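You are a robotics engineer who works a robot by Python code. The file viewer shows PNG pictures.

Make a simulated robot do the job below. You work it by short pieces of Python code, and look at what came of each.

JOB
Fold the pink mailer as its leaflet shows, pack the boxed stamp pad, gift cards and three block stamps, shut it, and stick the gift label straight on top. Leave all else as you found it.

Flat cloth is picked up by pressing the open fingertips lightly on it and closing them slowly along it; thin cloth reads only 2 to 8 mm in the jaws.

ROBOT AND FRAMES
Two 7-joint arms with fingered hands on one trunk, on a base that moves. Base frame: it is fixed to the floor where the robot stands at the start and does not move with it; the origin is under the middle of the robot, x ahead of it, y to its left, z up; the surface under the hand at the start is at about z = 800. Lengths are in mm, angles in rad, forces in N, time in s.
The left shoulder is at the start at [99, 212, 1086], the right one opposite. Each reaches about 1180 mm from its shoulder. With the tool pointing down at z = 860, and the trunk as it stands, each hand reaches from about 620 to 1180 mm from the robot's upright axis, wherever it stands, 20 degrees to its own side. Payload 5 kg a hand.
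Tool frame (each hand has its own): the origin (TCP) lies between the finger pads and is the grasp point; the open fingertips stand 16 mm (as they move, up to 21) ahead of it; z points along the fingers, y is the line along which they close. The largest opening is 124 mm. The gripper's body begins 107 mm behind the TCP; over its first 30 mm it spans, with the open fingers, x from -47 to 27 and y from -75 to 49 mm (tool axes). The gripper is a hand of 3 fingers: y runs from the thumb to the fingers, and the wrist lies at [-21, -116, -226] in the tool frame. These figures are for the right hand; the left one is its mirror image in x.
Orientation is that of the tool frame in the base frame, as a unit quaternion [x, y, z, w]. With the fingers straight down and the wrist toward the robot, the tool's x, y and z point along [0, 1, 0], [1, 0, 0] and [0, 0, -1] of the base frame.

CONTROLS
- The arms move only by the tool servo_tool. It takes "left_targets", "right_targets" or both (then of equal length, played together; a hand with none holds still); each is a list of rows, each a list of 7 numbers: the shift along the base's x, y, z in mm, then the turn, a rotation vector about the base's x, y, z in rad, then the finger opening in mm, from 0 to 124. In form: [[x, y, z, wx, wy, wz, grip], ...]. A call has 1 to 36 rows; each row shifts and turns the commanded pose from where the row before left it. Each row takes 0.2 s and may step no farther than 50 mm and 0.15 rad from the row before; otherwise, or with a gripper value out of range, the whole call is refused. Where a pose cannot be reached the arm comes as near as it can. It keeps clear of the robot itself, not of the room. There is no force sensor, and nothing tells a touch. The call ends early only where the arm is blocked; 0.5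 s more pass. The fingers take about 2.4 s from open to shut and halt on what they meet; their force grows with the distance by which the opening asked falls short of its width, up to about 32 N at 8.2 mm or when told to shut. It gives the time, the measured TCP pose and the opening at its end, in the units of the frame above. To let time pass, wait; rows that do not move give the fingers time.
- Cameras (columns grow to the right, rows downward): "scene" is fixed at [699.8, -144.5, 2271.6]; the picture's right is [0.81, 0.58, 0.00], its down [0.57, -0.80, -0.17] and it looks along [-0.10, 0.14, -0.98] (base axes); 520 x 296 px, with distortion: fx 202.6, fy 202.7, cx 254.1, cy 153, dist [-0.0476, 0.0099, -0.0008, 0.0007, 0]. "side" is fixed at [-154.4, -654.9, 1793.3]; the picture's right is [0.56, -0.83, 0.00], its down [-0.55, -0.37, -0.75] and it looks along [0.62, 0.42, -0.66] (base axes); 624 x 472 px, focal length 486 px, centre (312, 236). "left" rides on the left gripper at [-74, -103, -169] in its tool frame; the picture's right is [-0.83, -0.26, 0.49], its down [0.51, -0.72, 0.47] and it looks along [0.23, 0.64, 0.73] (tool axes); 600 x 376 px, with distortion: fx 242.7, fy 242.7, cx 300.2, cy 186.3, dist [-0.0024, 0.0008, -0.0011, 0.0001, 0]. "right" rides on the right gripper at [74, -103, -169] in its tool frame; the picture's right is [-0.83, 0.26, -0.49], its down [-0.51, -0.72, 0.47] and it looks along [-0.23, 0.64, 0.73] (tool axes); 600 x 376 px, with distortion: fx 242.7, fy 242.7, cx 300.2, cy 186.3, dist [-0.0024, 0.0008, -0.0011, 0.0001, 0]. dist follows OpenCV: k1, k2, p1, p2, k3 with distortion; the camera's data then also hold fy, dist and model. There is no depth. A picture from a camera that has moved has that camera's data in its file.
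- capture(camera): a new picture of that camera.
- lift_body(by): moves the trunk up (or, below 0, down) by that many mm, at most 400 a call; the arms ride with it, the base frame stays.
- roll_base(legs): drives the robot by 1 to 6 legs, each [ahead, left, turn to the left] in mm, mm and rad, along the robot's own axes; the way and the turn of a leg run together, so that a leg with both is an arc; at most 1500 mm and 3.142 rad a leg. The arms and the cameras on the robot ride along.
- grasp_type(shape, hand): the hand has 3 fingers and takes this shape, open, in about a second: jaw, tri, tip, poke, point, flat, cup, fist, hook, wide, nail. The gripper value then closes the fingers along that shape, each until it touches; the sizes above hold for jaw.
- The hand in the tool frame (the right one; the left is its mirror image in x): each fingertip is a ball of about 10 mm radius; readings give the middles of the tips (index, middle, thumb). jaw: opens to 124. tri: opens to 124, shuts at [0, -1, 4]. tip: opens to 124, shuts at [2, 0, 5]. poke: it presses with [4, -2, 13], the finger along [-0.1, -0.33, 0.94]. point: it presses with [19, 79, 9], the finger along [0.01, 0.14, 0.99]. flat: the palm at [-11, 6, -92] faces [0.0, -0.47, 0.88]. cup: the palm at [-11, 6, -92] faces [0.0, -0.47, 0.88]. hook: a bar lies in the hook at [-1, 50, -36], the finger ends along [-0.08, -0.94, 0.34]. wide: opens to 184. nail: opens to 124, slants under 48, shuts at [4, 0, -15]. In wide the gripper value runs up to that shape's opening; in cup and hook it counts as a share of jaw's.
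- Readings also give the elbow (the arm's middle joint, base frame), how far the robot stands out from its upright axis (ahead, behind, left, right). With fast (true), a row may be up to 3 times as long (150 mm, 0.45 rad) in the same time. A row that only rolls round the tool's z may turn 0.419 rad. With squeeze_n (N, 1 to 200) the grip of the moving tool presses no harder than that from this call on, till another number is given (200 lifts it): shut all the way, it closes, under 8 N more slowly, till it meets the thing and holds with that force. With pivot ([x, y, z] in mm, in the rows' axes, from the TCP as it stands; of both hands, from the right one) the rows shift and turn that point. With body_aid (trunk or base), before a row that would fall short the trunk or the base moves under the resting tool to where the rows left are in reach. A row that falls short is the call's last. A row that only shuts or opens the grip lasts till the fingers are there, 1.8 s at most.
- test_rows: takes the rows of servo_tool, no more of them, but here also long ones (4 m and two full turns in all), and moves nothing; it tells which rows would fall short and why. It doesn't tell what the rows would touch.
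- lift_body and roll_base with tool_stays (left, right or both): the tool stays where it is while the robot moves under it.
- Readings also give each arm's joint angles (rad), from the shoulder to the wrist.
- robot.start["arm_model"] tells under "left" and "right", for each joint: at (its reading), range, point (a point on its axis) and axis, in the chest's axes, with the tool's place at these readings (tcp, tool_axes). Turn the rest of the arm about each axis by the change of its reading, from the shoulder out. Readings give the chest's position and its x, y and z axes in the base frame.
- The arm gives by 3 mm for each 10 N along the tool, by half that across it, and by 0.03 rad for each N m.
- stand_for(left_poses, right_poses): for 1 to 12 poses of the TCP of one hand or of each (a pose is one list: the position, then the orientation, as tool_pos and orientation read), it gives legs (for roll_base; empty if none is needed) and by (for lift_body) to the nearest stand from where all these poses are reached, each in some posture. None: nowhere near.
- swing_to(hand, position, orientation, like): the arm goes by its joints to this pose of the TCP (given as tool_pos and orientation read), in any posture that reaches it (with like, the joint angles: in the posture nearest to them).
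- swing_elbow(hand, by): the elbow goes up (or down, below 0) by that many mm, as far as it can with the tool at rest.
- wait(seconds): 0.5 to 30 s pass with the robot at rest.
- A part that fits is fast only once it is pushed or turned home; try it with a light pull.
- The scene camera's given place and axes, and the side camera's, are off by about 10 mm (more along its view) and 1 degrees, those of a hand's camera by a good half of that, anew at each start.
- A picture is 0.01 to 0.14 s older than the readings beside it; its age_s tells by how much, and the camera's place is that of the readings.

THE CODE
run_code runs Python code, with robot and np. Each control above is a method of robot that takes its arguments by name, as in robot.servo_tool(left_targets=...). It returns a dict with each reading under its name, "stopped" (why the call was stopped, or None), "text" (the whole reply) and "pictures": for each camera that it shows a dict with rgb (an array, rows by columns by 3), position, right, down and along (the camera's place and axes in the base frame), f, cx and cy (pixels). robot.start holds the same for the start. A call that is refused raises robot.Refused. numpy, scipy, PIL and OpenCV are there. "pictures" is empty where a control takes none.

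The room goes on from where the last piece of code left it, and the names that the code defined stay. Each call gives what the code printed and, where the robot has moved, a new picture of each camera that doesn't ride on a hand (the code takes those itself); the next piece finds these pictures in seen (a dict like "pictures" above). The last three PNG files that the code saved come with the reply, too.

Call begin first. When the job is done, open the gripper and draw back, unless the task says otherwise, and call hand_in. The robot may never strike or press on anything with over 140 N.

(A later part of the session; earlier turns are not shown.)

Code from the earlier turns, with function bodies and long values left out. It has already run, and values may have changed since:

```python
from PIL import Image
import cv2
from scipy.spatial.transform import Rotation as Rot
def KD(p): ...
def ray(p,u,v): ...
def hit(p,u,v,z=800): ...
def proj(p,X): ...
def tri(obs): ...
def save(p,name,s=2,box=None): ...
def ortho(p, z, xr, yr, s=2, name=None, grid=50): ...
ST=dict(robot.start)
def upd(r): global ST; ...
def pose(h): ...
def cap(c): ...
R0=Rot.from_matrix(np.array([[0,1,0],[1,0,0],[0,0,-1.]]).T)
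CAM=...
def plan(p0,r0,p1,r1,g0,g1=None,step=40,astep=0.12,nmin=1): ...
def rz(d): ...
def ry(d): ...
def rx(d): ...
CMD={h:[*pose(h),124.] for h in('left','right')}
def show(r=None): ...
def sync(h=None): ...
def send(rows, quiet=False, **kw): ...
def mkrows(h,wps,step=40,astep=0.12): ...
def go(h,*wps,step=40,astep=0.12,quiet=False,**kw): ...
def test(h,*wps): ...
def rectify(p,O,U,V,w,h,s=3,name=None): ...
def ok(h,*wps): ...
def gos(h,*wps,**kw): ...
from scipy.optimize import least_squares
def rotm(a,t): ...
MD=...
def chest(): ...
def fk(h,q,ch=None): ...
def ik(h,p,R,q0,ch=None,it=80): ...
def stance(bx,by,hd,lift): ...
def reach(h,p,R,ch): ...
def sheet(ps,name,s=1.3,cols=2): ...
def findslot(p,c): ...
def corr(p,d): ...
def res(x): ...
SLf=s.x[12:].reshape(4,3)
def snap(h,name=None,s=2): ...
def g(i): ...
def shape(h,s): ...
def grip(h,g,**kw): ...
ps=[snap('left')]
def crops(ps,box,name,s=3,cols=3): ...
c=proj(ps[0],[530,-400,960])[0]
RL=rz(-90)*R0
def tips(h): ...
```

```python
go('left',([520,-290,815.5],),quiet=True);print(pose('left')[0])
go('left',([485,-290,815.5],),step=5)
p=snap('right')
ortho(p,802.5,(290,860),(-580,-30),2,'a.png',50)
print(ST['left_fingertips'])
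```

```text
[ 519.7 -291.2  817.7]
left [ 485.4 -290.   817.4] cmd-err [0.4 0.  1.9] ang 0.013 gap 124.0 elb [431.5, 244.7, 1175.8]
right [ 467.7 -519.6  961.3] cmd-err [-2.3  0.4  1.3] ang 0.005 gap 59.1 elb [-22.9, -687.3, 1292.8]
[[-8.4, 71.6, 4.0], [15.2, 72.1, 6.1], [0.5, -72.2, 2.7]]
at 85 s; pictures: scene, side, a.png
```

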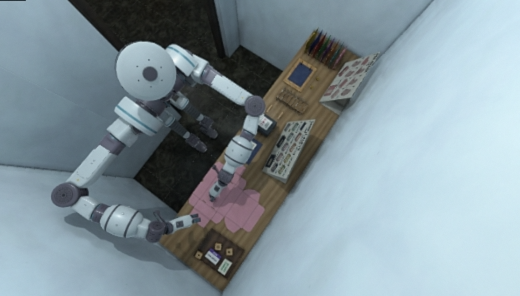

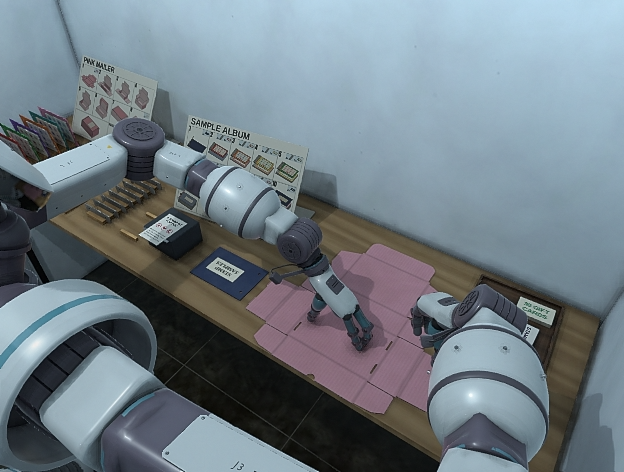

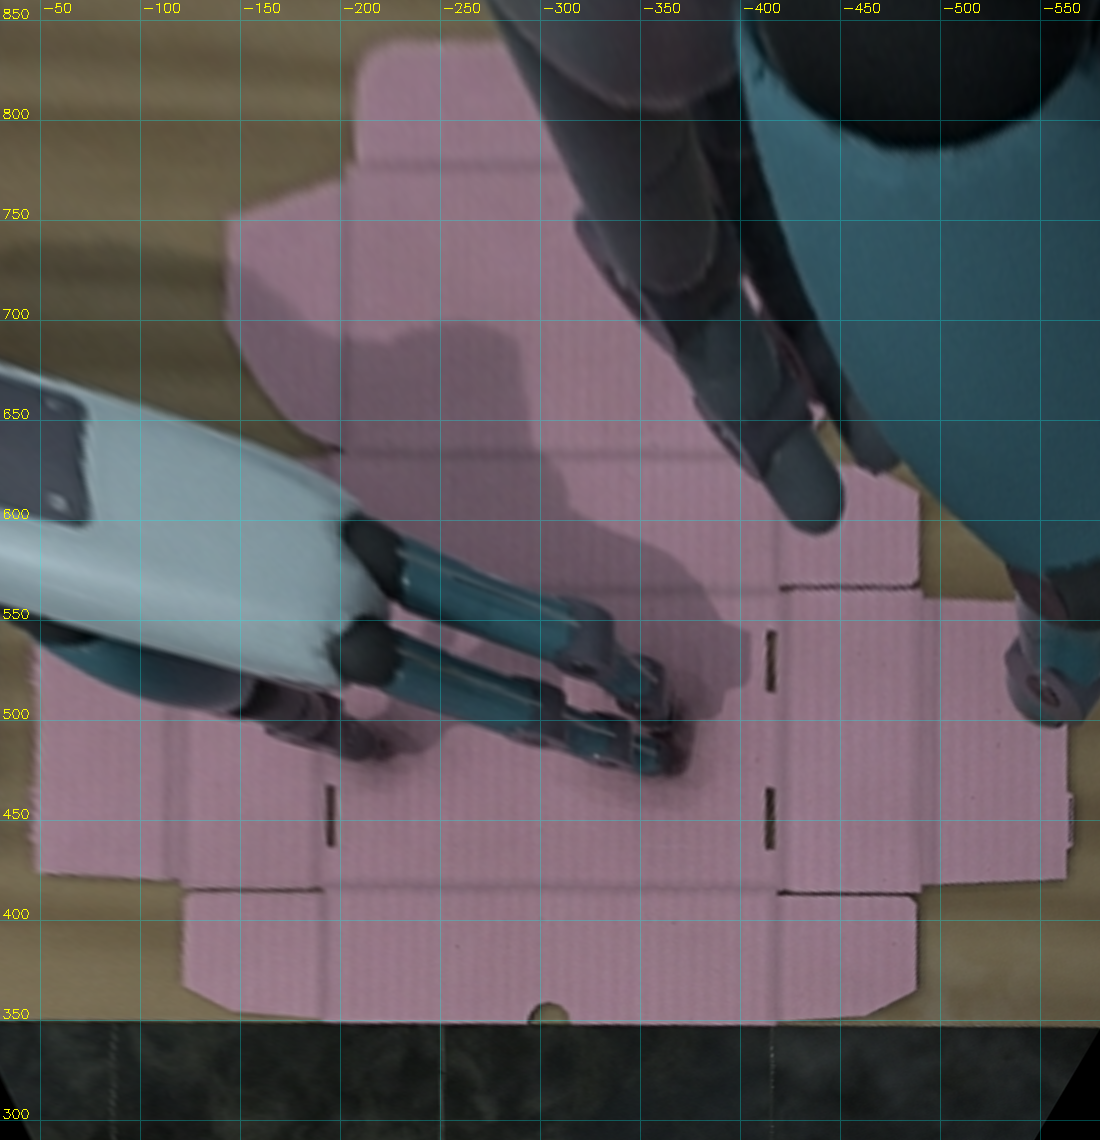

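```python
go('left',([500,-300,850],),quiet=True)
shape('left','wide');robot.wait(seconds=0.5);upd(robot.wait(seconds=0.5));print(ST['left_fingertips'])
def touch(h,zs,thr=1.5):
    p0=CMD[h][0].copy();e0=None
    for z in zs:
        go(h,([p0[0],p0[1],z],),step=10,quiet=True)
        e=pose(h)[0][2]-z
        if e0 is None:e0=e
        print(' z',z,'err %.1f'%e,tips(h)[:,2])
        if e-e0>thr:return z
tz=tips('left')[:,2].min();z0=CMD['left'][0][2]-(tz-812.5)
touch('left',z0+np.array([8,4,2,0,-2,-4,-6]))
p=snap('right','a.png');print(ST['left_fingertips'])
```

```text
wide [[-8.9, 99.4, -18.0], [15.9, 101.7, -16.9], [-1.4, -103.3, -18.6]] 183.0 None
[[-8.9, 101.6, -18.4], [15.3, 102.1, -18.0], [0.3, -102.6, -19.2]]
 z 800.5306359693641 err 1.5 [820.4 820.  821.2]
 z 796.5306359693641 err 0.5 [815.4 815.  816.2]
 z 794.5306359693641 err 0.7 [813.6 813.2 814.4]
 z 792.5306359693641 err 2.7 [814.2 815.2 813.8]
 z 790.5306359693641 err 4.3 [814.  815.  813.2]
[[-8.9, 101.6, -18.4], [14.4, 102.1, -19.4], [0.3, -102.6, -19.2]]
at 91 s; pictures: scene, side, a.png
```

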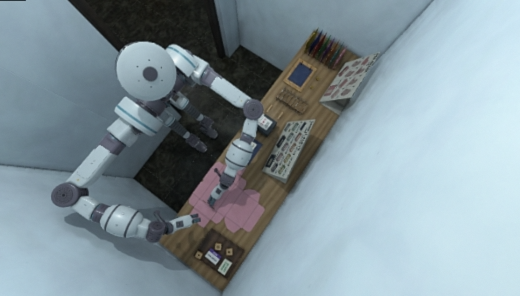

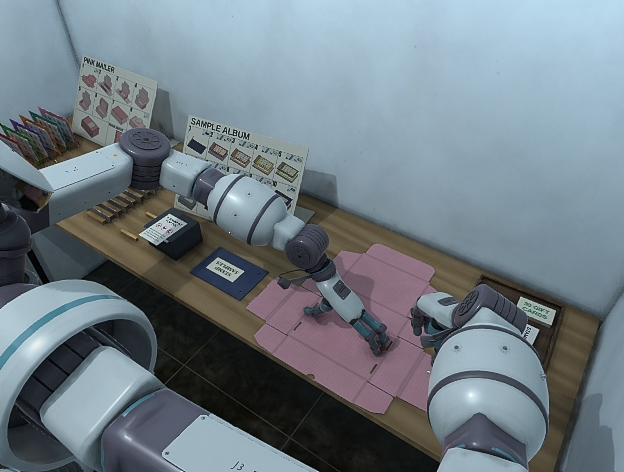

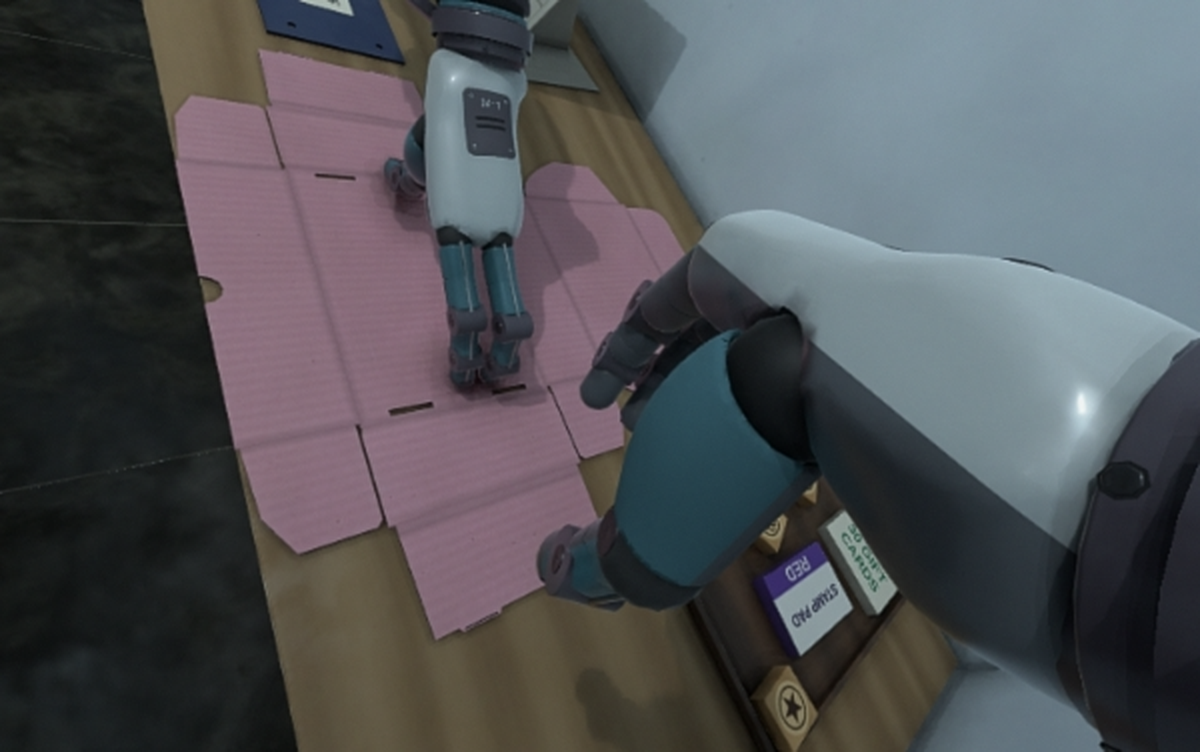

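```python
c=CMD['left'][0]
go('left',(c+[-20,0,0],),step=4)
p=snap('right')
for j in range(4):print(findslot(p,SLf[j]-[8,0,0]))
ortho(p,802.5,(290,660),(-580,-30),2,'a.png',50)
print(ST['left_fingertips'])
```

```text
left [ 479.5 -299.6  793. ] cmd-err [-0.5  0.4  2.5] ang 0.011 gap 183.9 elb [430.4, 232.3, 1160.3]
right [ 467.1 -519.8  960.9] cmd-err [-2.9  0.2  0.9] ang 0.005 gap 59.1 elb [-22.9, -687.3, 1292.8]
None
None
[ 451.1 -414.1  801. ]
[ 527.3 -414.6  801. ]
[[-8.9, 101.6, -18.4], [15.9, 102.0, -18.1], [-0.2, -104.3, -20.6]]
at 92 s; pictures: scene, side, a.png
```

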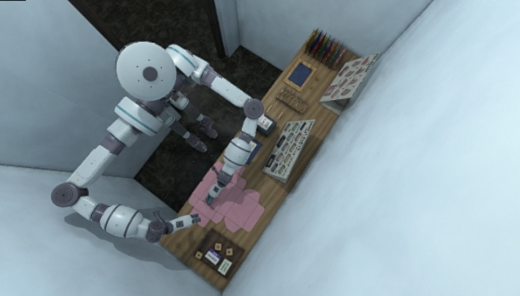

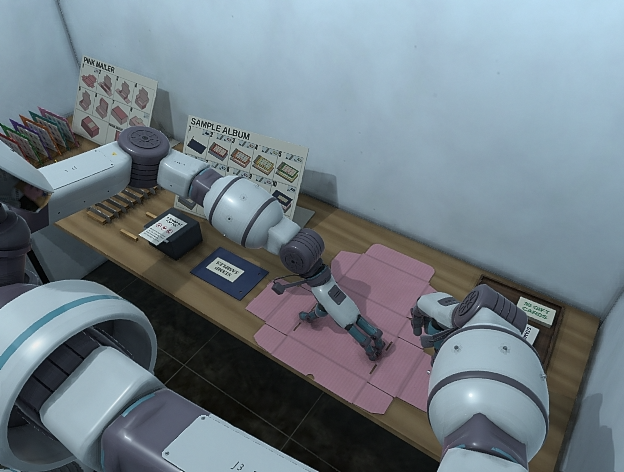

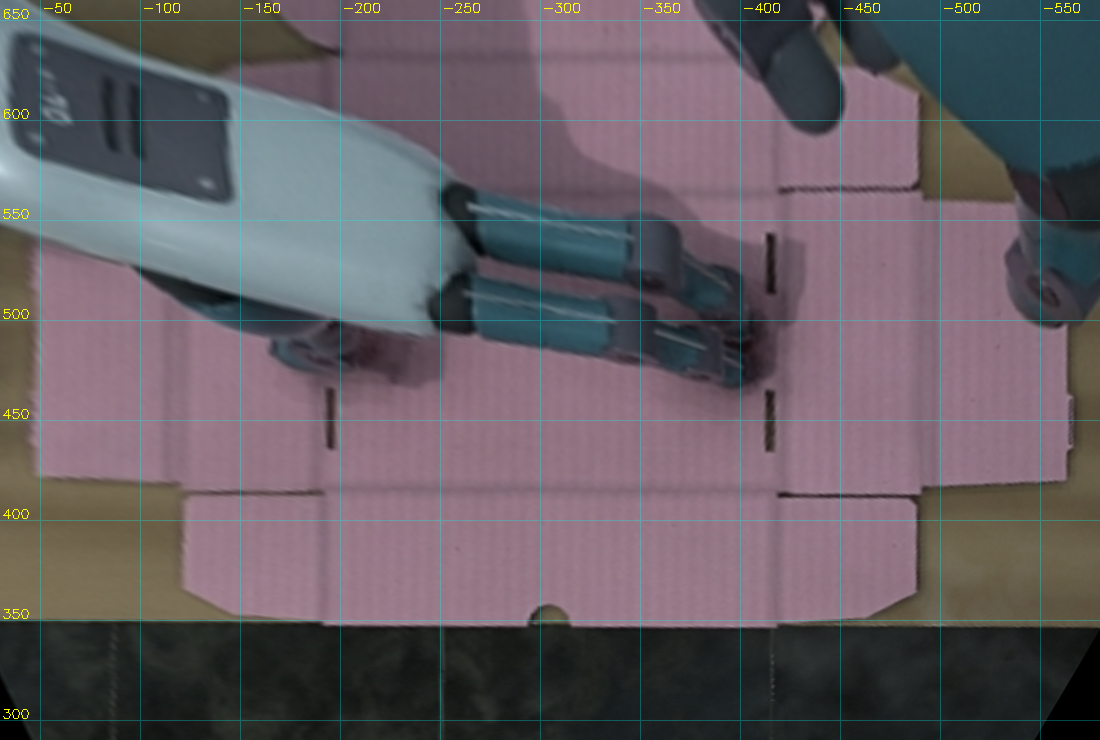

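```python
go('left',([490,-200,860],),quiet=True)
shape('left','flat');upd(robot.wait(seconds=1));F=np.array(ST['left_fingertips']);print(F)
d=F[1]-F[0];ang=np.degrees(np.arctan2(d[2],d[0]));print(ang)
Rf=RL*ry(ang)
print(Rf.apply(F),Rf.apply(CAM['left'][0]))
mid=Rf.apply(F[:2].mean(0))
T=np.array([490,-305,830])-mid
gos('left',(T,Rf))
touch('left',T[2]-np.array([10,14,16,18,20,22,24]))
p=snap('right','a.png');print(ST['left_fingertips'])
```

```text
flat [[-15.9, 117.7, -30.3], [14.4, 132.6, -25.2], [-64.8, 61.5, -55.1]] 119.1 None
[[-15.6 119.3 -30.1]
 [ 15.6 132.  -24.1]
 [-50.2  69.5 -57.6]]
10.885527054658738
[[ -21.  -119.3   26.6]
 [  10.8 -132.    26.6]
 [ -60.2  -69.5   47.1]] [-104.6  103.   152. ]
left [ 495.1 -179.8  802.8] cmd-err [-0.  -0.4 -0.6] ang 0.003 gap 0.0 elb [415.0, 346.0, 1189.1]
right [ 467.3 -520.2  962.2] cmd-err [-2.7 -0.2  2.2] ang 0.008 gap 59.1 elb [-22.7, -685.0, 1294.0]
 z 793.3876252868245 err -0.2 [820.6 819.6 840.3]
 z 789.3876252868245 err 0.5 [817.3 816.3 837. ]
 z 787.3876252868245 err 0.8 [815.6 814.6 835.3]
 z 785.3876252868245 err 0.4 [813.2 812.2 832.9]
 z 783.3876252868245 err 0.7 [812.  812.3 831.4]
 z 781.3876252868245 err 1.8 [812.  810.6 831. ]
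[[-16.1, 118.6, -31.2], [14.6, 131.5, -23.7], [-50.2, 69.5, -57.6]]
at 100 s; pictures: scene, side, a.png
```

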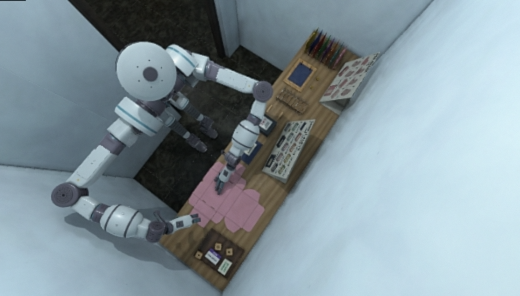

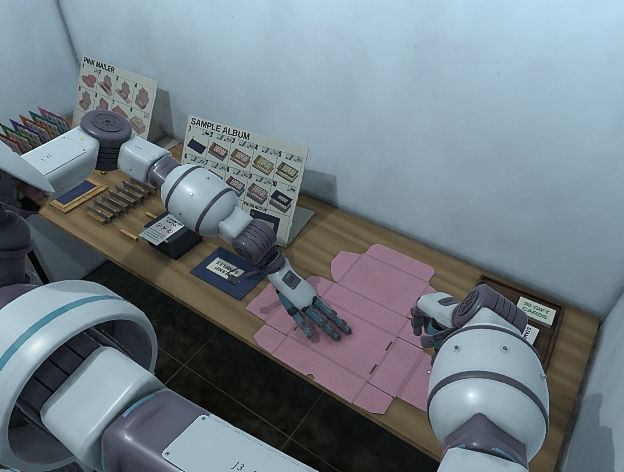

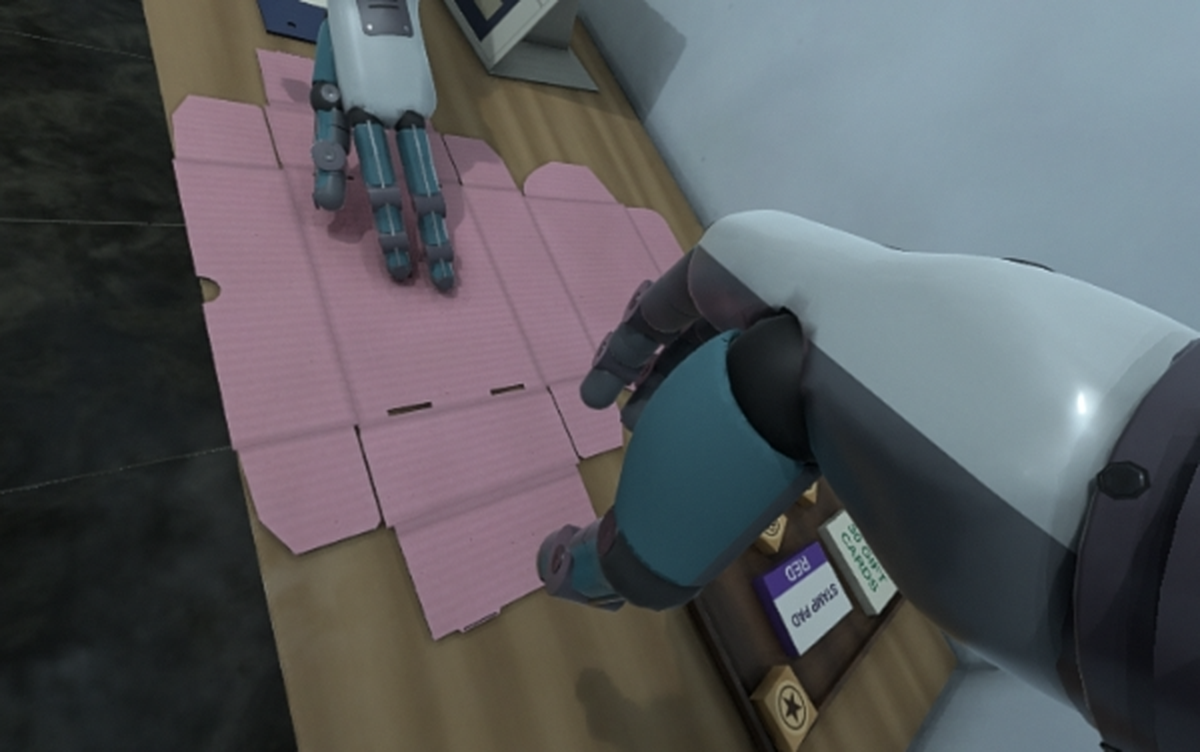

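```python
c=CMD['left'][0]
go('left',(c+[-32,0,-1],),step=4)
p=snap('right')
ortho(p,802.5,(290,660),(-580,-30),2,'a.png',50)
print(ST['left_fingertips'],tips('left'))
```

```text
left [ 462.6 -178.6  782.3] cmd-err [-0.5  0.8  1.9] ang 0.007 gap 0.2 elb [408.9, 352.9, 1159.6]
right [ 467.  -520.4  962. ] cmd-err [-3.  -0.4  2. ] ang 0.008 gap 59.1 elb [-23.4, -688.6, 1298.4]
[[-15.1, 119.7, -31.6], [13.9, 133.0, -26.7], [-50.2, 69.5, -57.6]] [[ 442.3 -298.2  811.3]
 [ 471.7 -311.4  812. ]
 [ 402.7 -248.   829.9]]
at 102 s; pictures: scene, side, a.png
```

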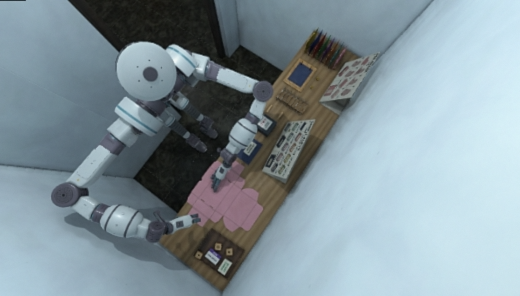

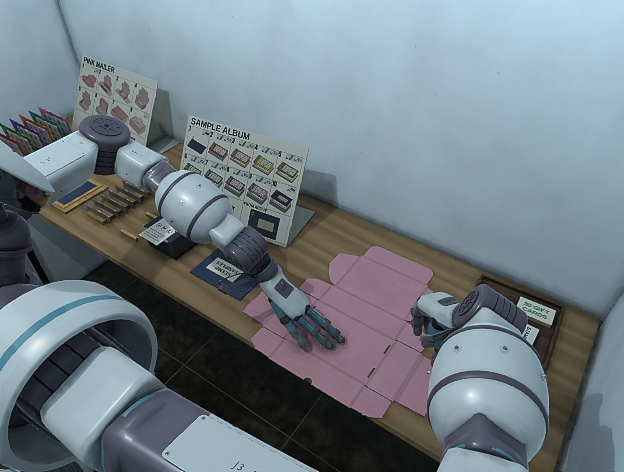

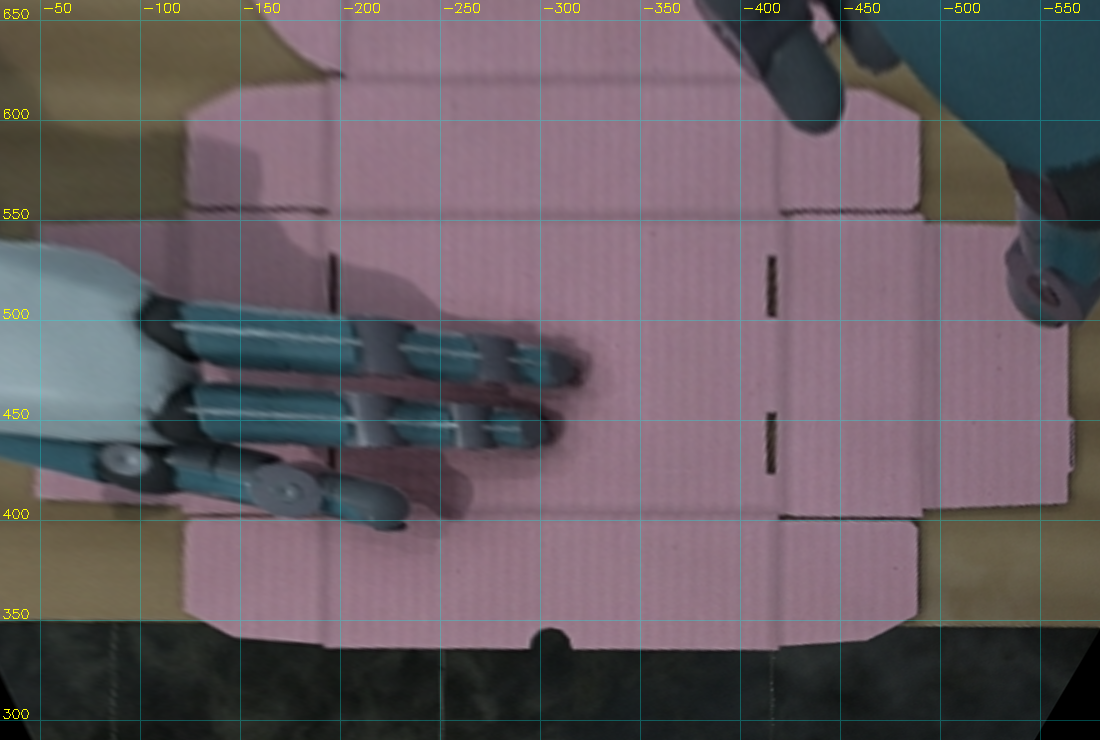

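```python
c=CMD['left'][0]
go('left',(c+[0,0,-4],),(c+[-22,0,-4],),step=3)
p=snap('right')
ortho(p,802.5,(290,660),(-580,-30),2,'a.png',50)
print(ST['left_fingertips'],tips('left'))
```

```text
left [ 440.6 -179.6  781.9] cmd-err [-0.5 -0.2  5.5] ang 0.030 gap 118.9 elb [405.6, 358.5, 1151.4]
right [ 466.8 -520.2  962.1] cmd-err [-3.2 -0.2  2.1] ang 0.008 gap 59.1 elb [-23.4, -688.6, 1298.4]
[[-15.7, 117.3, -28.0], [14.4, 129.7, -23.0], [-50.2, 69.5, -57.6]] [[ 421.3 -296.4  809.7]
 [ 451.9 -308.4  810.7]
 [ 381.3 -248.5  831. ]]
at 105 s; pictures: scene, side, a.png
```

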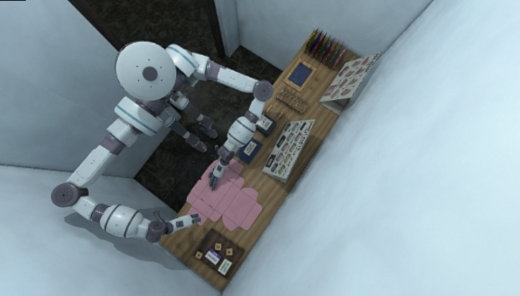

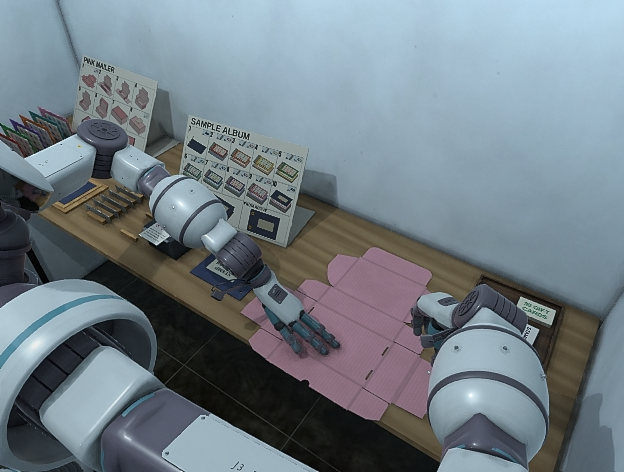

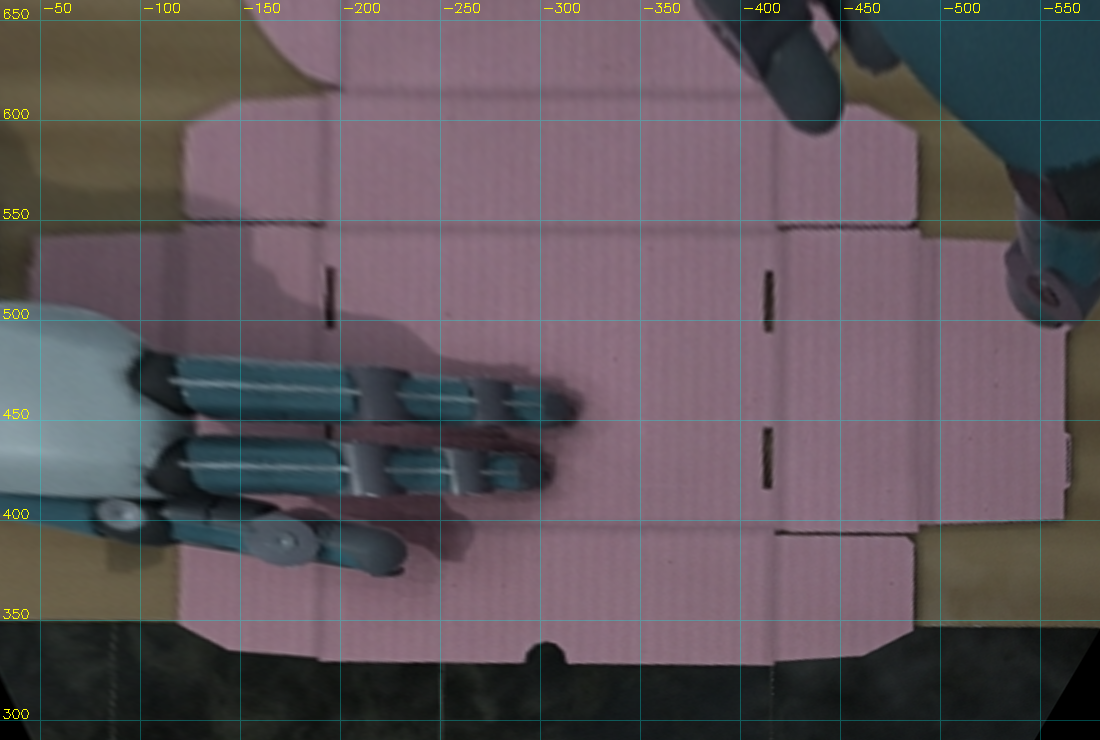

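```python
go('left',(CMD['left'][0]+[0,0,70],),quiet=True)
shape('left','jaw')
gos('left',([505,-285,870],RL),([505,-285,826],RL,124,15),([505,-285,815.5],RL,124,4))
shape('right','point');upd(robot.wait(seconds=1));print(ST['right_fingertips'])
TIP=np.array(ST['right_fingertips'][0])
def at(P,R,tip=None): return (np.array(P,float)-R.apply(TIP if tip is None else tip),R)
Rp=rz(25)*ry(-45)*R0
print(ok('right',at([400,-480,930],Rp),at([310,-340,880],Rp),at([305,-335,780],Rp),at([336,-335,780],Rp),at([425,-335,850],Rp)))
for P in([305,-335,780],[425,-335,850]):
    T,R=at(P,Rp);q,e,pts=ik('right',T,R,ST['right_joint angles']);print(q,e,pts[3],pts[5])
```

```text
jaw [[-7.5, 72.4, 3.9], [16.7, 77.9, 3.9], [-12.3, -62.6, 5.6]] 117.3 None
left [ 502.8 -284.9  818.8] cmd-err [-2.2  0.1  3.3] ang 0.007 gap 116.4 elb [428.4, 248.0, 1166.1]
right [ 466.8 -520.2  962.1] cmd-err [-3.2 -0.2  2.1] ang 0.008 gap 59.1 elb [-23.4, -688.6, 1298.4]
point [[18.6, 78.7, 0.0], [-13.6, -10.2, -62.9], [22.7, 40.4, -33.1]] 0.2 None
[[19.3, 77.4, 0.0], [-13.6, -8.6, -70.3], [23.4, 36.7, -33.3]]
right hand would fall short: row 5, 6, 7, 8 (row 5: joint 2, 3 at its end (1 is at the shoulder); short by 17.0 mm and 0.0 rad; another posture of the arm reaches the last pose; with body_aid the robot looks for a place from which the rows are in reach)
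right fingertips at the last pose, as now bent (base frame): [[423.0, -335.0, 851.0], [337.0, -411.0, 839.0], [374.0, -353.0, 846.0]]
False
[ 2.3  2.2 -2.5  2.2  2.8 -0.2 -2. ] 83.79754862340981 [-282.1 -621.2 1150.4] [  83.7 -531.1  917. ]
[ 2.   1.6 -2.5  2.1  1.5  0.7 -0.4] 0.23549959104798268 [ -50.6 -691.1 1202.1] [ 173.7 -496.9  872.9]
at 113 s; pictures: scene, side
```

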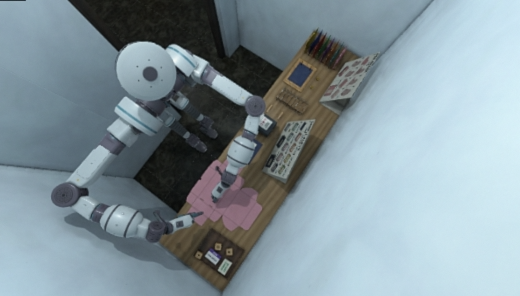

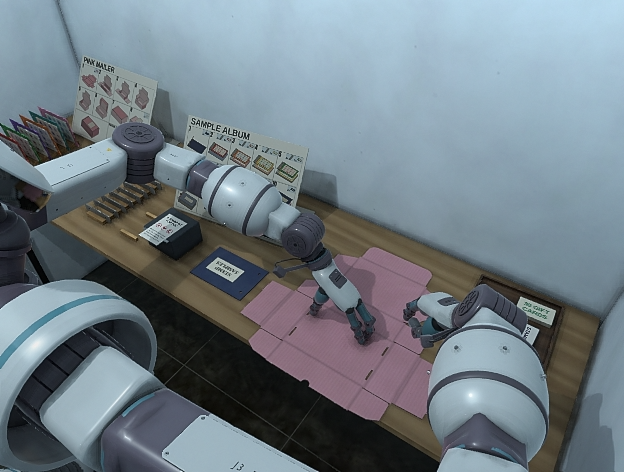

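```python
rng=np.random.default_rng(0)
def postures(h,T,R,n=25,ch=None):
    m=MD[h];out=[]
    for i in range(n):
        q0=m['rng'].mean(1)+rng.uniform(-.7,.7,7)*(m['rng'][:,1]-m['rng'][:,0])/2
        q,e,pts=ik(h,T,R,q0,ch,60)
        if e<1:out.append((min((q-m['rng'][:,0]).min(),(m['rng'][:,1]-q).min()),q,pts[3]))
    out.sort(key=lambda a:-a[0]);return out
print(ST['right_joint angles'])
for o in postures('right',*at([305,-335,780],Rp))[:8]:print('%.2f'%o[0],o[1],o[2])
r=upd(robot.swing_elbow(hand='right',by=-250));print(r['stopped'],r['right_joint angles'],r['stands out']);show()
print(ok('right',at([400,-480,930],Rp),at([310,-340,880],Rp),at([305,-335,780],Rp),at([336,-335,780],Rp),at([425,-335,850],Rp)))
```

```text
[0.696, 1.726, -0.431, 1.878, 2.093, -0.794, -0.759]
0.42 [ 1.   1.6 -1.8  2.1  1.4  1.  -0.5] [ -34.1 -690.3 1191.8]
0.42 [-0.7  1.3  0.   2.1  1.1  0.8 -0.3] [-150.6 -673.8 1154. ]
0.42 [-0.2  0.1  0.6  2.1  1.9 -0.9 -1.5] [-336.2 -294.2  859.5]
0.42 [-0.3  0.2  0.5  2.1 -1.1  0.7  1.5] [-353.9 -346.9  890.4]
0.42 [-0.5  0.5  0.4  2.1 -0.6  0.5  1.1] [-355.  -469.6  971.6]
0.42 [-0.7  1.3  0.1  2.1  1.1  0.8 -0.3] [-154.6 -672.5 1152.4]
0.42 [-0.3  0.3  0.5  2.1 -1.1  0.7  1.5] [-355.8 -355.2  895.6]
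0.32 [ 1.2  1.6 -2.1  2.1 -1.8 -1.1  2.7] [ -32.5 -690.3 1192.1]
None [2.822, 1.653, -2.37, 1.874, 1.881, -1.007, -0.654] [716.0, 262.0, 326.0, 773.0]
left [ 506.5 -284.6  820. ] cmd-err [1.5 0.4 4.5] ang 0.010 gap 116.3 elb [431.6, 249.0, 1166.4]
right [ 468.6 -520.8  966.1] cmd-err [-1.4 -0.8  6.1] ang 0.008 gap 0.2 elb [-35.7, -690.9, 1198.7]
right hand would fall short: row 5, 6, 7, 8 (row 5: joint 2, 3 at its end (1 is at the shoulder); short by 17.0 mm and 0.0 rad; another posture of the arm reaches the last pose; with body_aid the robot looks for a place from which the rows are in reach)
right fingertips at the last pose, as now bent (base frame): [[423.0, -335.0, 851.0], [337.0, -411.0, 839.0], [375.0, -353.0, 845.0]]
False
at 121 s; pictures: scene, side
```

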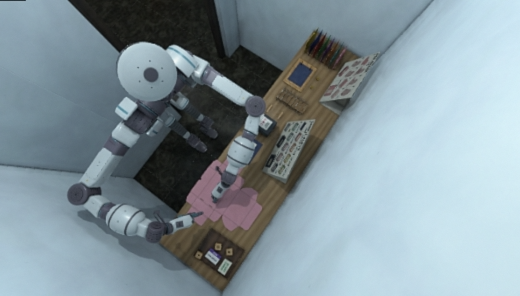

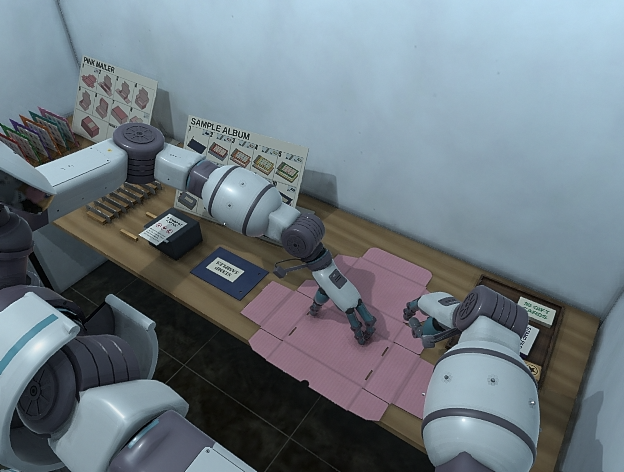

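```python
def ikpref(h,T,R,qref,w=np.array([1,1,1,0,.3,.3,.1]),ch=None):
    m=MD[h];Rm=R.as_matrix()
    def f(q):
        t,Rc,pts,_=fk(h,q,ch)
        return np.r_[t-T,300*Rot.from_matrix(Rc@Rm.T).as_rotvec(),3*w*(q-qref)]
    s=least_squares(f,np.clip(qref,m['rng'][:,0]+.06,m['rng'][:,1]-.06),bounds=(m['rng'][:,0]+.05,m['rng'][:,1]-.05))
    return s.x,np.linalg.norm(s.fun[:6]),fk(h,s.x,ch)[2][3]
QN=np.array([0.1,0.9,0.5,2.0,1.4,-0.7,-0.3])
def swing(h,T,R,q):
    r=upd(robot.swing_to(hand=h,position=list(map(float,T)),orientation=list(map(float,R.as_quat())),like=list(map(float,q))))
    CMD[h][0]=np.array(T,float);CMD[h][1]=R;print(r['stopped'],r[h+'_joint angles'],r['stands out']);show()
T,R=at([420,-480,960],Rp)
q,e,el=ikpref('right',T,R,QN);print(q,e,el)
print(ikpref('right',*at([305,-335,780],Rp),QN))
# check the joint-space way against the walls
q0=np.array(ST['right_joint angles'])
for a in np.linspace(0,1,9):
    t,Rc,pts,_=fk('right',q0+(q-q0)*a);print(t,pts[3],pts[5])
```

```text
[-0.1  0.6  0.8  2.1  2.  -0.8 -1.1] 0.013837102794621131 [-246.8 -506.6  909.9]
(array([-0.4,  0.4,  0.4,  2.1,  2.3, -0.6, -1.8]), np.float64(0.01952053471859453), array([-361.6, -421.2,  937.2]))
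[ 468.  -520.7  965.4] [ -36.8 -690.6 1201.1] [ 400.3 -618.  1190.5]
[ 506.1 -471.2 1002.3] [  12.9 -688.  1237.9] [ 437.7 -562.  1229.9]
[ 540.4 -377.8 1013.5] [  76.  -676.2 1231.8] [ 476.1 -485.6 1234.8]
[ 554.7 -274.2 1011.6] [ 126.8 -657.4 1181.6] [ 498.  -417.5 1214. ]
[ 552.7 -198.4 1011.3] [ 142.7 -633.9 1099. ] [ 499.3 -383.  1178.1]
[ 546.6 -181.6 1010.3] [ 109.6 -607.1 1005.5] [ 479.4 -396.4 1129. ]
[ 534.1 -238.2  991.4] [  25.  -577.6  927. ] [ 427.8 -456.7 1066.8]
[ 488.5 -360.5  947.3] [-101.1 -544.5  888.7] [ 326.4 -547.7 1005.6]
[ 378.6 -520.6  905.3] [-246.8 -506.6  909.9] [ 168.8 -642.   982.8]
at 121 s; pictures: none, as the robot has not moved
```

```python
T,R=np.array([450,-540,980.]),rz(40)*R0
q,e,el=ikpref('right',T,R,np.array([0.4,1.3,0.2,1.9,1.8,-1.1,-0.6]));print(q,e,el)
dev=0
for a in np.linspace(0,1,9):
    t,Rc,pts,_=fk('right',q0+(q-q0)*a);print(t,pts[3],pts[5]);dev=max(dev,np.linalg.norm(t-T))
if dev<110: swing('right',T,R,q)
```

```text
[ 0.3  1.2  0.5  1.9  1.6 -1.4 -0.5] 0.01993526720032769 [ -40.9 -658.7 1055.3]
[ 468.  -520.7  965.4] [ -36.8 -690.6 1201.1] [ 400.3 -618.  1190.5]
[ 480.  -520.2  995.4] [ -17.8 -690.7 1225.2] [ 416.  -600.2 1228.3]
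[ 497.  -501.1 1015.9] [   9.7 -688.4 1233.8] [ 436.7 -571.4 1252.9]
[ 513.1 -472.9 1025.9] [  37.6 -684.4 1224.6] [ 455.3 -541.7 1263.9]
[ 523.3 -446.9 1026.7] [  57.8 -679.5 1199. ] [ 466.7 -521.4 1263.3]
[ 525.  -434.5 1020.8] [  63.2 -674.4 1161.5] [ 467.6 -518.4 1254. ]
[ 515.9 -444.  1009.6] [  49.  -669.3 1119.3] [ 454.9 -537.1 1238.4]
[ 492.5 -479.7  994.6] [  13.7 -664.2 1080.8] [ 425.2 -576.5 1220. ]
[ 450. -540.  980.] [ -40.9 -658.7 1055.3] [ 375.  -630.8 1205.5]
at 121 s; pictures: none, as the robot has not moved
```

```python
swing('right',T,R,q)
print(ok('right',at([400,-480,930],Rp),at([310,-340,880],Rp),at([305,-335,780],Rp),at([336,-335,780],Rp),at([425,-335,850],Rp)))
```

```text
None [0.326, 1.164, 0.461, 1.906, 1.583, -1.389, -0.52] [716.0, 262.0, 326.0, 759.0]
left [ 504.2 -285.2  818.2] cmd-err [-0.8 -0.2  2.7] ang 0.010 gap 116.4 elb [432.1, 247.0, 1168.1]
right [ 449.5 -540.9  980.6] cmd-err [-0.5 -0.9  0.6] ang 0.004 gap 0.2 elb [-40.9, -658.7, 1048.5]
True
at 133 s; pictures: scene, side
```

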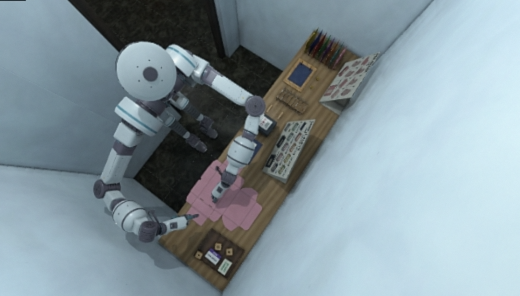

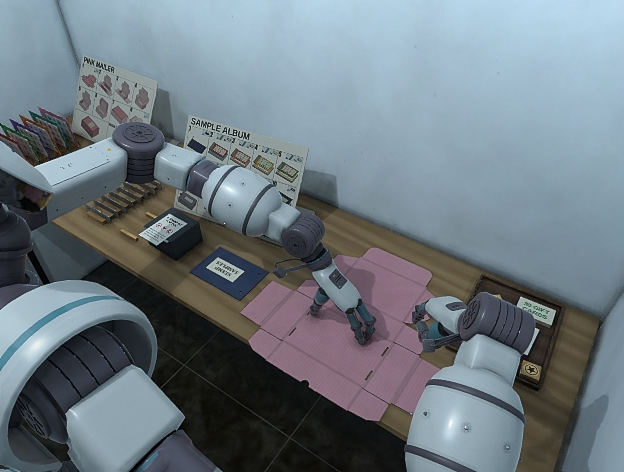

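```python
Z0=802.0
def panels(B):
    # B: x,y,yaw + angles (deg). returns dict name->(polygon pts, R, origin)
    Rb=rz(B['yaw'])*ry(B.get('pitch',0))*rx(B.get('roll',0));O=np.array([B['x'],B['y'],Z0+B.get('dz',0)]);out={}
    def add(n,R,o,poly): out[n]=(o+R.apply(np.array([[a,b,0] for a,b in poly],float)),R,o)
    add('base',Rb,O,[(-74.3,-115.5),(74.3,-115.5),(74.3,115.5),(-74.3,115.5)])
    Rf=Rb*ry(B['front']);Of=O+Rb.apply([-74.3,0,0]);add('front',Rf,Of,[(0,-113),(-67.5,-113),(-67.5,113),(0,113)])
    Rk=Rb*ry(-B['back']);Ok=O+Rb.apply([74.3,0,0]);add('back',Rk,Ok,[(0,-113),(67.3,-113),(67.3,113),(0,113)])
    Rl=Rk*ry(-B['lid']);Ol=Ok+Rk.apply([67.3,0,0]);add('lid',Rl,Ol,[(0,-105),(144,-105),(144,105),(0,105)])
    add('tuck',Rl*ry(-B['tuck']),Ol+Rl.apply([144,0,0]),[(0,-100),(42,-100),(56,-94),(62,-80),(62,80),(56,94),(42,100),(0,100)])
    for s,k in((1,'L'),(-1,'R')):
        add('ef'+k,Rf*rx(s*B['ef'+k]),Of+Rf.apply([0,s*112.5,0]),[(-2.5,0),(-2.5,s*70),(-49,s*70),(-62,s*45),(-65,0)])
        add('eb'+k,Rk*rx(s*B['eb'+k]),Ok+Rk.apply([0,s*112.5,0]),[(2.5,0),(2.5,s*70),(49,s*70),(62,s*45),(65,0)])
        add('w'+k,Rl*rx(s*B['w'+k]),Ol+Rl.apply([0,s*105,0]),[(2,0),(5,s*13),(16,s*27),(38,s*45),(62,s*58),(117,s*58),(137,0)])
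        Ro=Rb*rx(s*B['o'+k]);Oo=O+Rb.apply([0,s*115.5,0]);add('o'+k,Ro,Oo,[(-75,0),(-75,s*68),(75,s*68),(75,0)])
        Rr=Ro*rx(s*B['i'+k]/2);Or=Oo+Ro.apply([0,s*68,0]);add('r'+k,Rr,Or,[(-71,0),(-71,s*7.5),(71,s*7.5),(71,0)])
        add('i'+k,Rr*rx(s*B['i'+k]/2),Or+Rr.apply([0,s*7.5,0]),[(-71,0),(-68,s*66),(68,s*66),(71,0)])
    return out
B=dict(x=470.5,y=-304,yaw=-0.5,front=0,back=0,lid=0,tuck=0,**{a+k:0 for a in('ef','eb','w','o','i') for k in'LR'})
def overlay(p,B,s=2,box=None,only=None,gam=0.8):
    a=(255*(p['rgb']/255.)**gam).astype(np.uint8)
    im=Image.fromarray(a)
    box=box or (0,0,im.width,im.height);im=im.crop(box)
    im=np.array(im.resize((int(im.width*s),int(im.height*s)),Image.LANCZOS))
    if B:
      for n,(poly,_,_) in panels(B).items():
        if only and n not in only:continue
        if ((poly-p['position'])@p['along']).min()<30:continue
        uv=(proj(p,poly)+0.5-box[:2])*s-0.5
        if np.abs(uv).max()<1e4: cv2.polylines(im,[np.round(uv*16).astype(np.int32)],True,(0,255,0),1,cv2.LINE_AA,4)
    return im
def ov(p,B,name,**k): Image.fromarray(overlay(p,B,**k)).save(name)
go('right',at([400,-480,930],Rp));print(ST['stands out'])
go('right',at([310,-340,880],Rp));print(ST['stands out'])
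if ST['right_elbow'][0]>-330: go('right',at([305,-335,780],Rp),step=25);print(ST['stands out'],tips('right'))
p=snap('left');ov(p,B,'a.png')
p=snap('right');ov(p,B,'b.png')
```

```text
left [ 504.4 -285.1  818.3] cmd-err [-0.6 -0.1  2.8] ang 0.010 gap 116.5 elb [432.1, 247.0, 1168.1]
right [ 356.2 -520.3  874.4] cmd-err [-2.4  0.3 -0.9] ang 0.005 gap 0.2 elb [-189.1, -388.7, 811.2]
[716.0, 262.0, 326.0, 710.0]
left [ 504.2 -285.3  818.1] cmd-err [-0.8 -0.3  2.6] ang 0.010 gap 116.1 elb [428.3, 247.2, 1166.6]
right [ 268.9 -380.   825.7] cmd-err [0.3 0.6 0.4] ang 0.003 gap 0.2 elb [-353.8, -340.0, 888.8]
[716.0, 326.0, 325.0, 567.0]
at 139 s; pictures: scene, side, a.png, b.png
```

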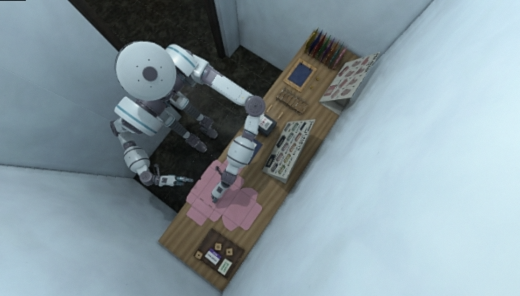

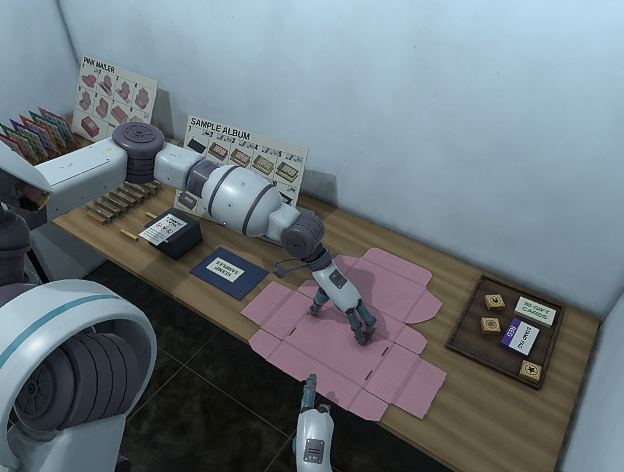

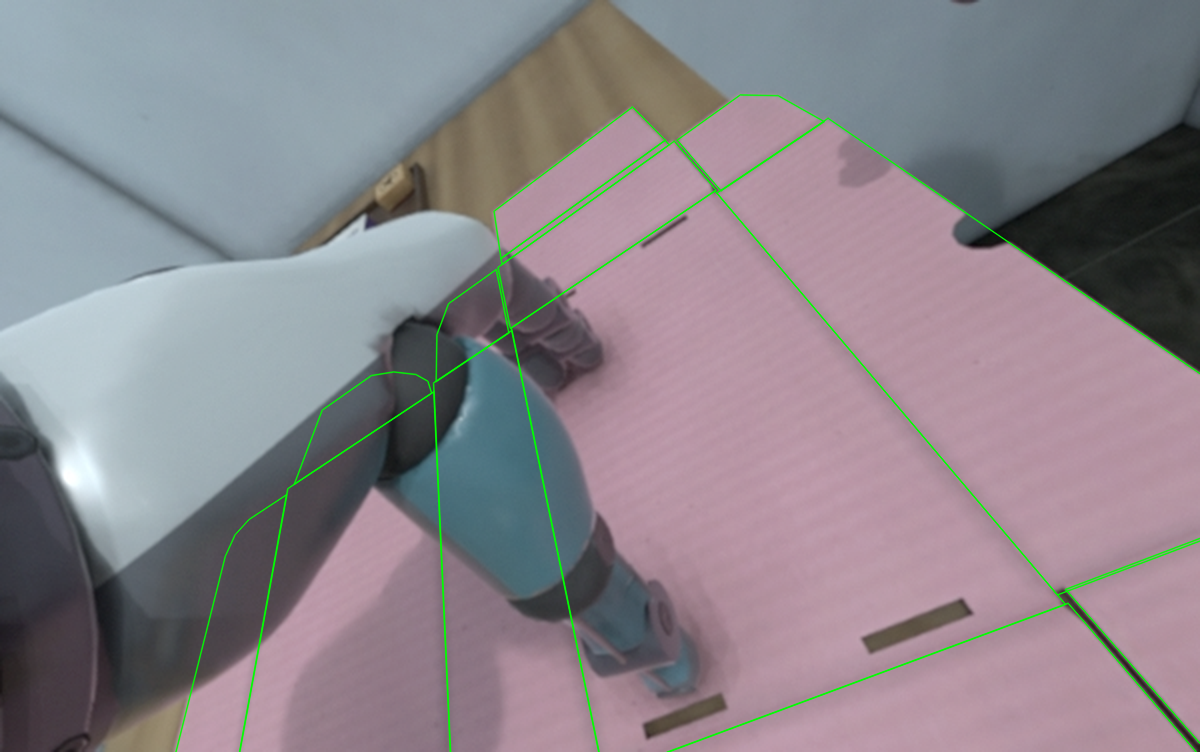

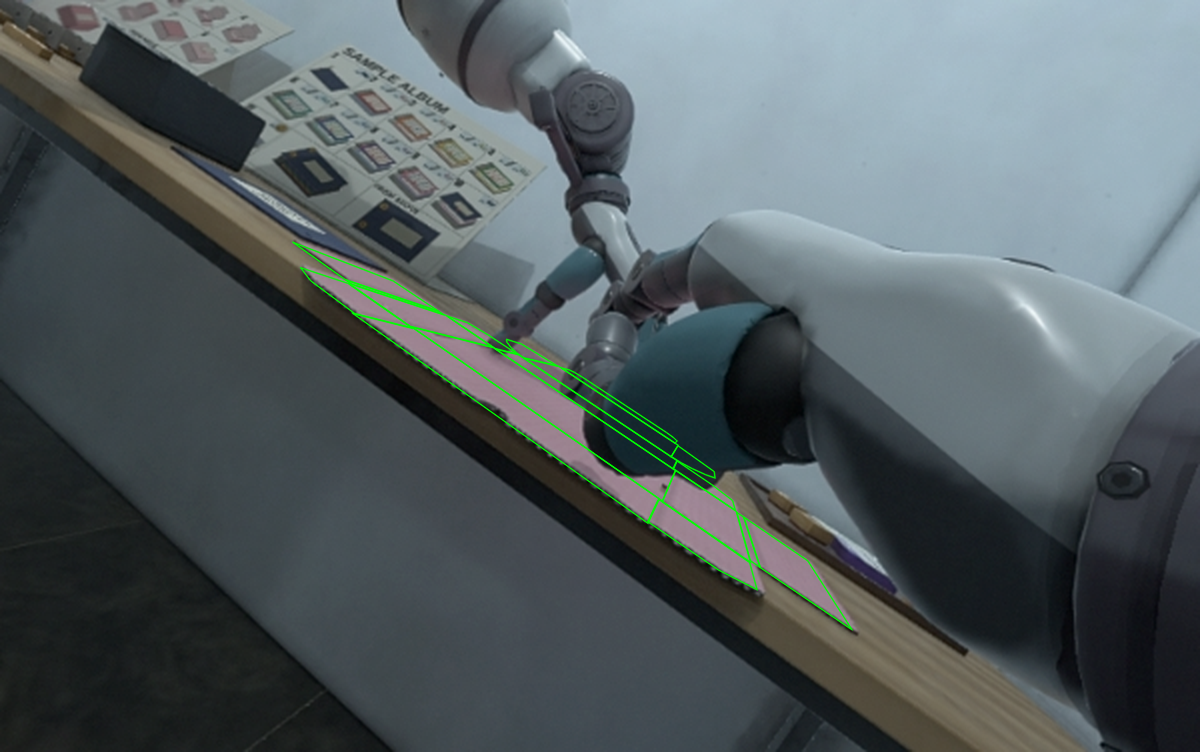

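```python
Rp=rz(40)*ry(-45)*R0
gos('right',at([311,-335,880],Rp));print(ST['stands out'])
gos('right',at([311,-335,782],Rp),step=25);print(ST['stands out'],tips('right')[0])
def fw(th,rho,y=-335,off=11):
    t=np.radians(th);return [396.0-rho*np.cos(t)-off*np.sin(t),y,Z0+rho*np.sin(t)-off*np.cos(t)]
go('right',at([335,-335,782],Rp),step=8,quiet=True)
go('right',*[at(fw(t,r),Rp) for t,r in[(0,61),(8,60),(16,58),(25,55),(35,52),(45,50)]],step=8)
p=snap('left');B['front']=45;ov(p,B,'a.png',only=['front','efL','efR','base'])
p=snap('right');ov(p,B,'b.png',only=['front','efL','efR','base'])
```

```text
left [ 504.4 -285.7  818.1] cmd-err [-0.6 -0.7  2.6] ang 0.010 gap 115.9 elb [428.3, 247.2, 1166.6]
right [ 282.4 -384.8  825.4] cmd-err [0.9 0.2 0.1] ang 0.007 gap 0.2 elb [-308.3, -408.2, 882.3]
[716.0, 276.0, 325.0, 623.0]
left [ 504.2 -285.4  818. ] cmd-err [-0.8 -0.4  2.5] ang 0.010 gap 115.8 elb [432.9, 246.4, 1164.0]
right [ 280.5 -383.9  729.2] cmd-err [-1.   1.1  1.9] ang 0.005 gap 0.2 elb [-289.7, -376.0, 855.2]
[716.0, 262.0, 325.0, 614.0] [ 309.8 -334.2  784.2]
left [ 505.5 -284.9  822.2] cmd-err [0.5 0.1 6.7] ang 0.012 gap 113.0 elb [432.3, 249.1, 1169.0]
right [ 322.3 -382.8  775.2] cmd-err [-1.   2.2  0.4] ang 0.008 gap 0.2 elb [-266.9, -408.1, 854.0]
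at 149 s; pictures: scene, side, a.png, b.png
```

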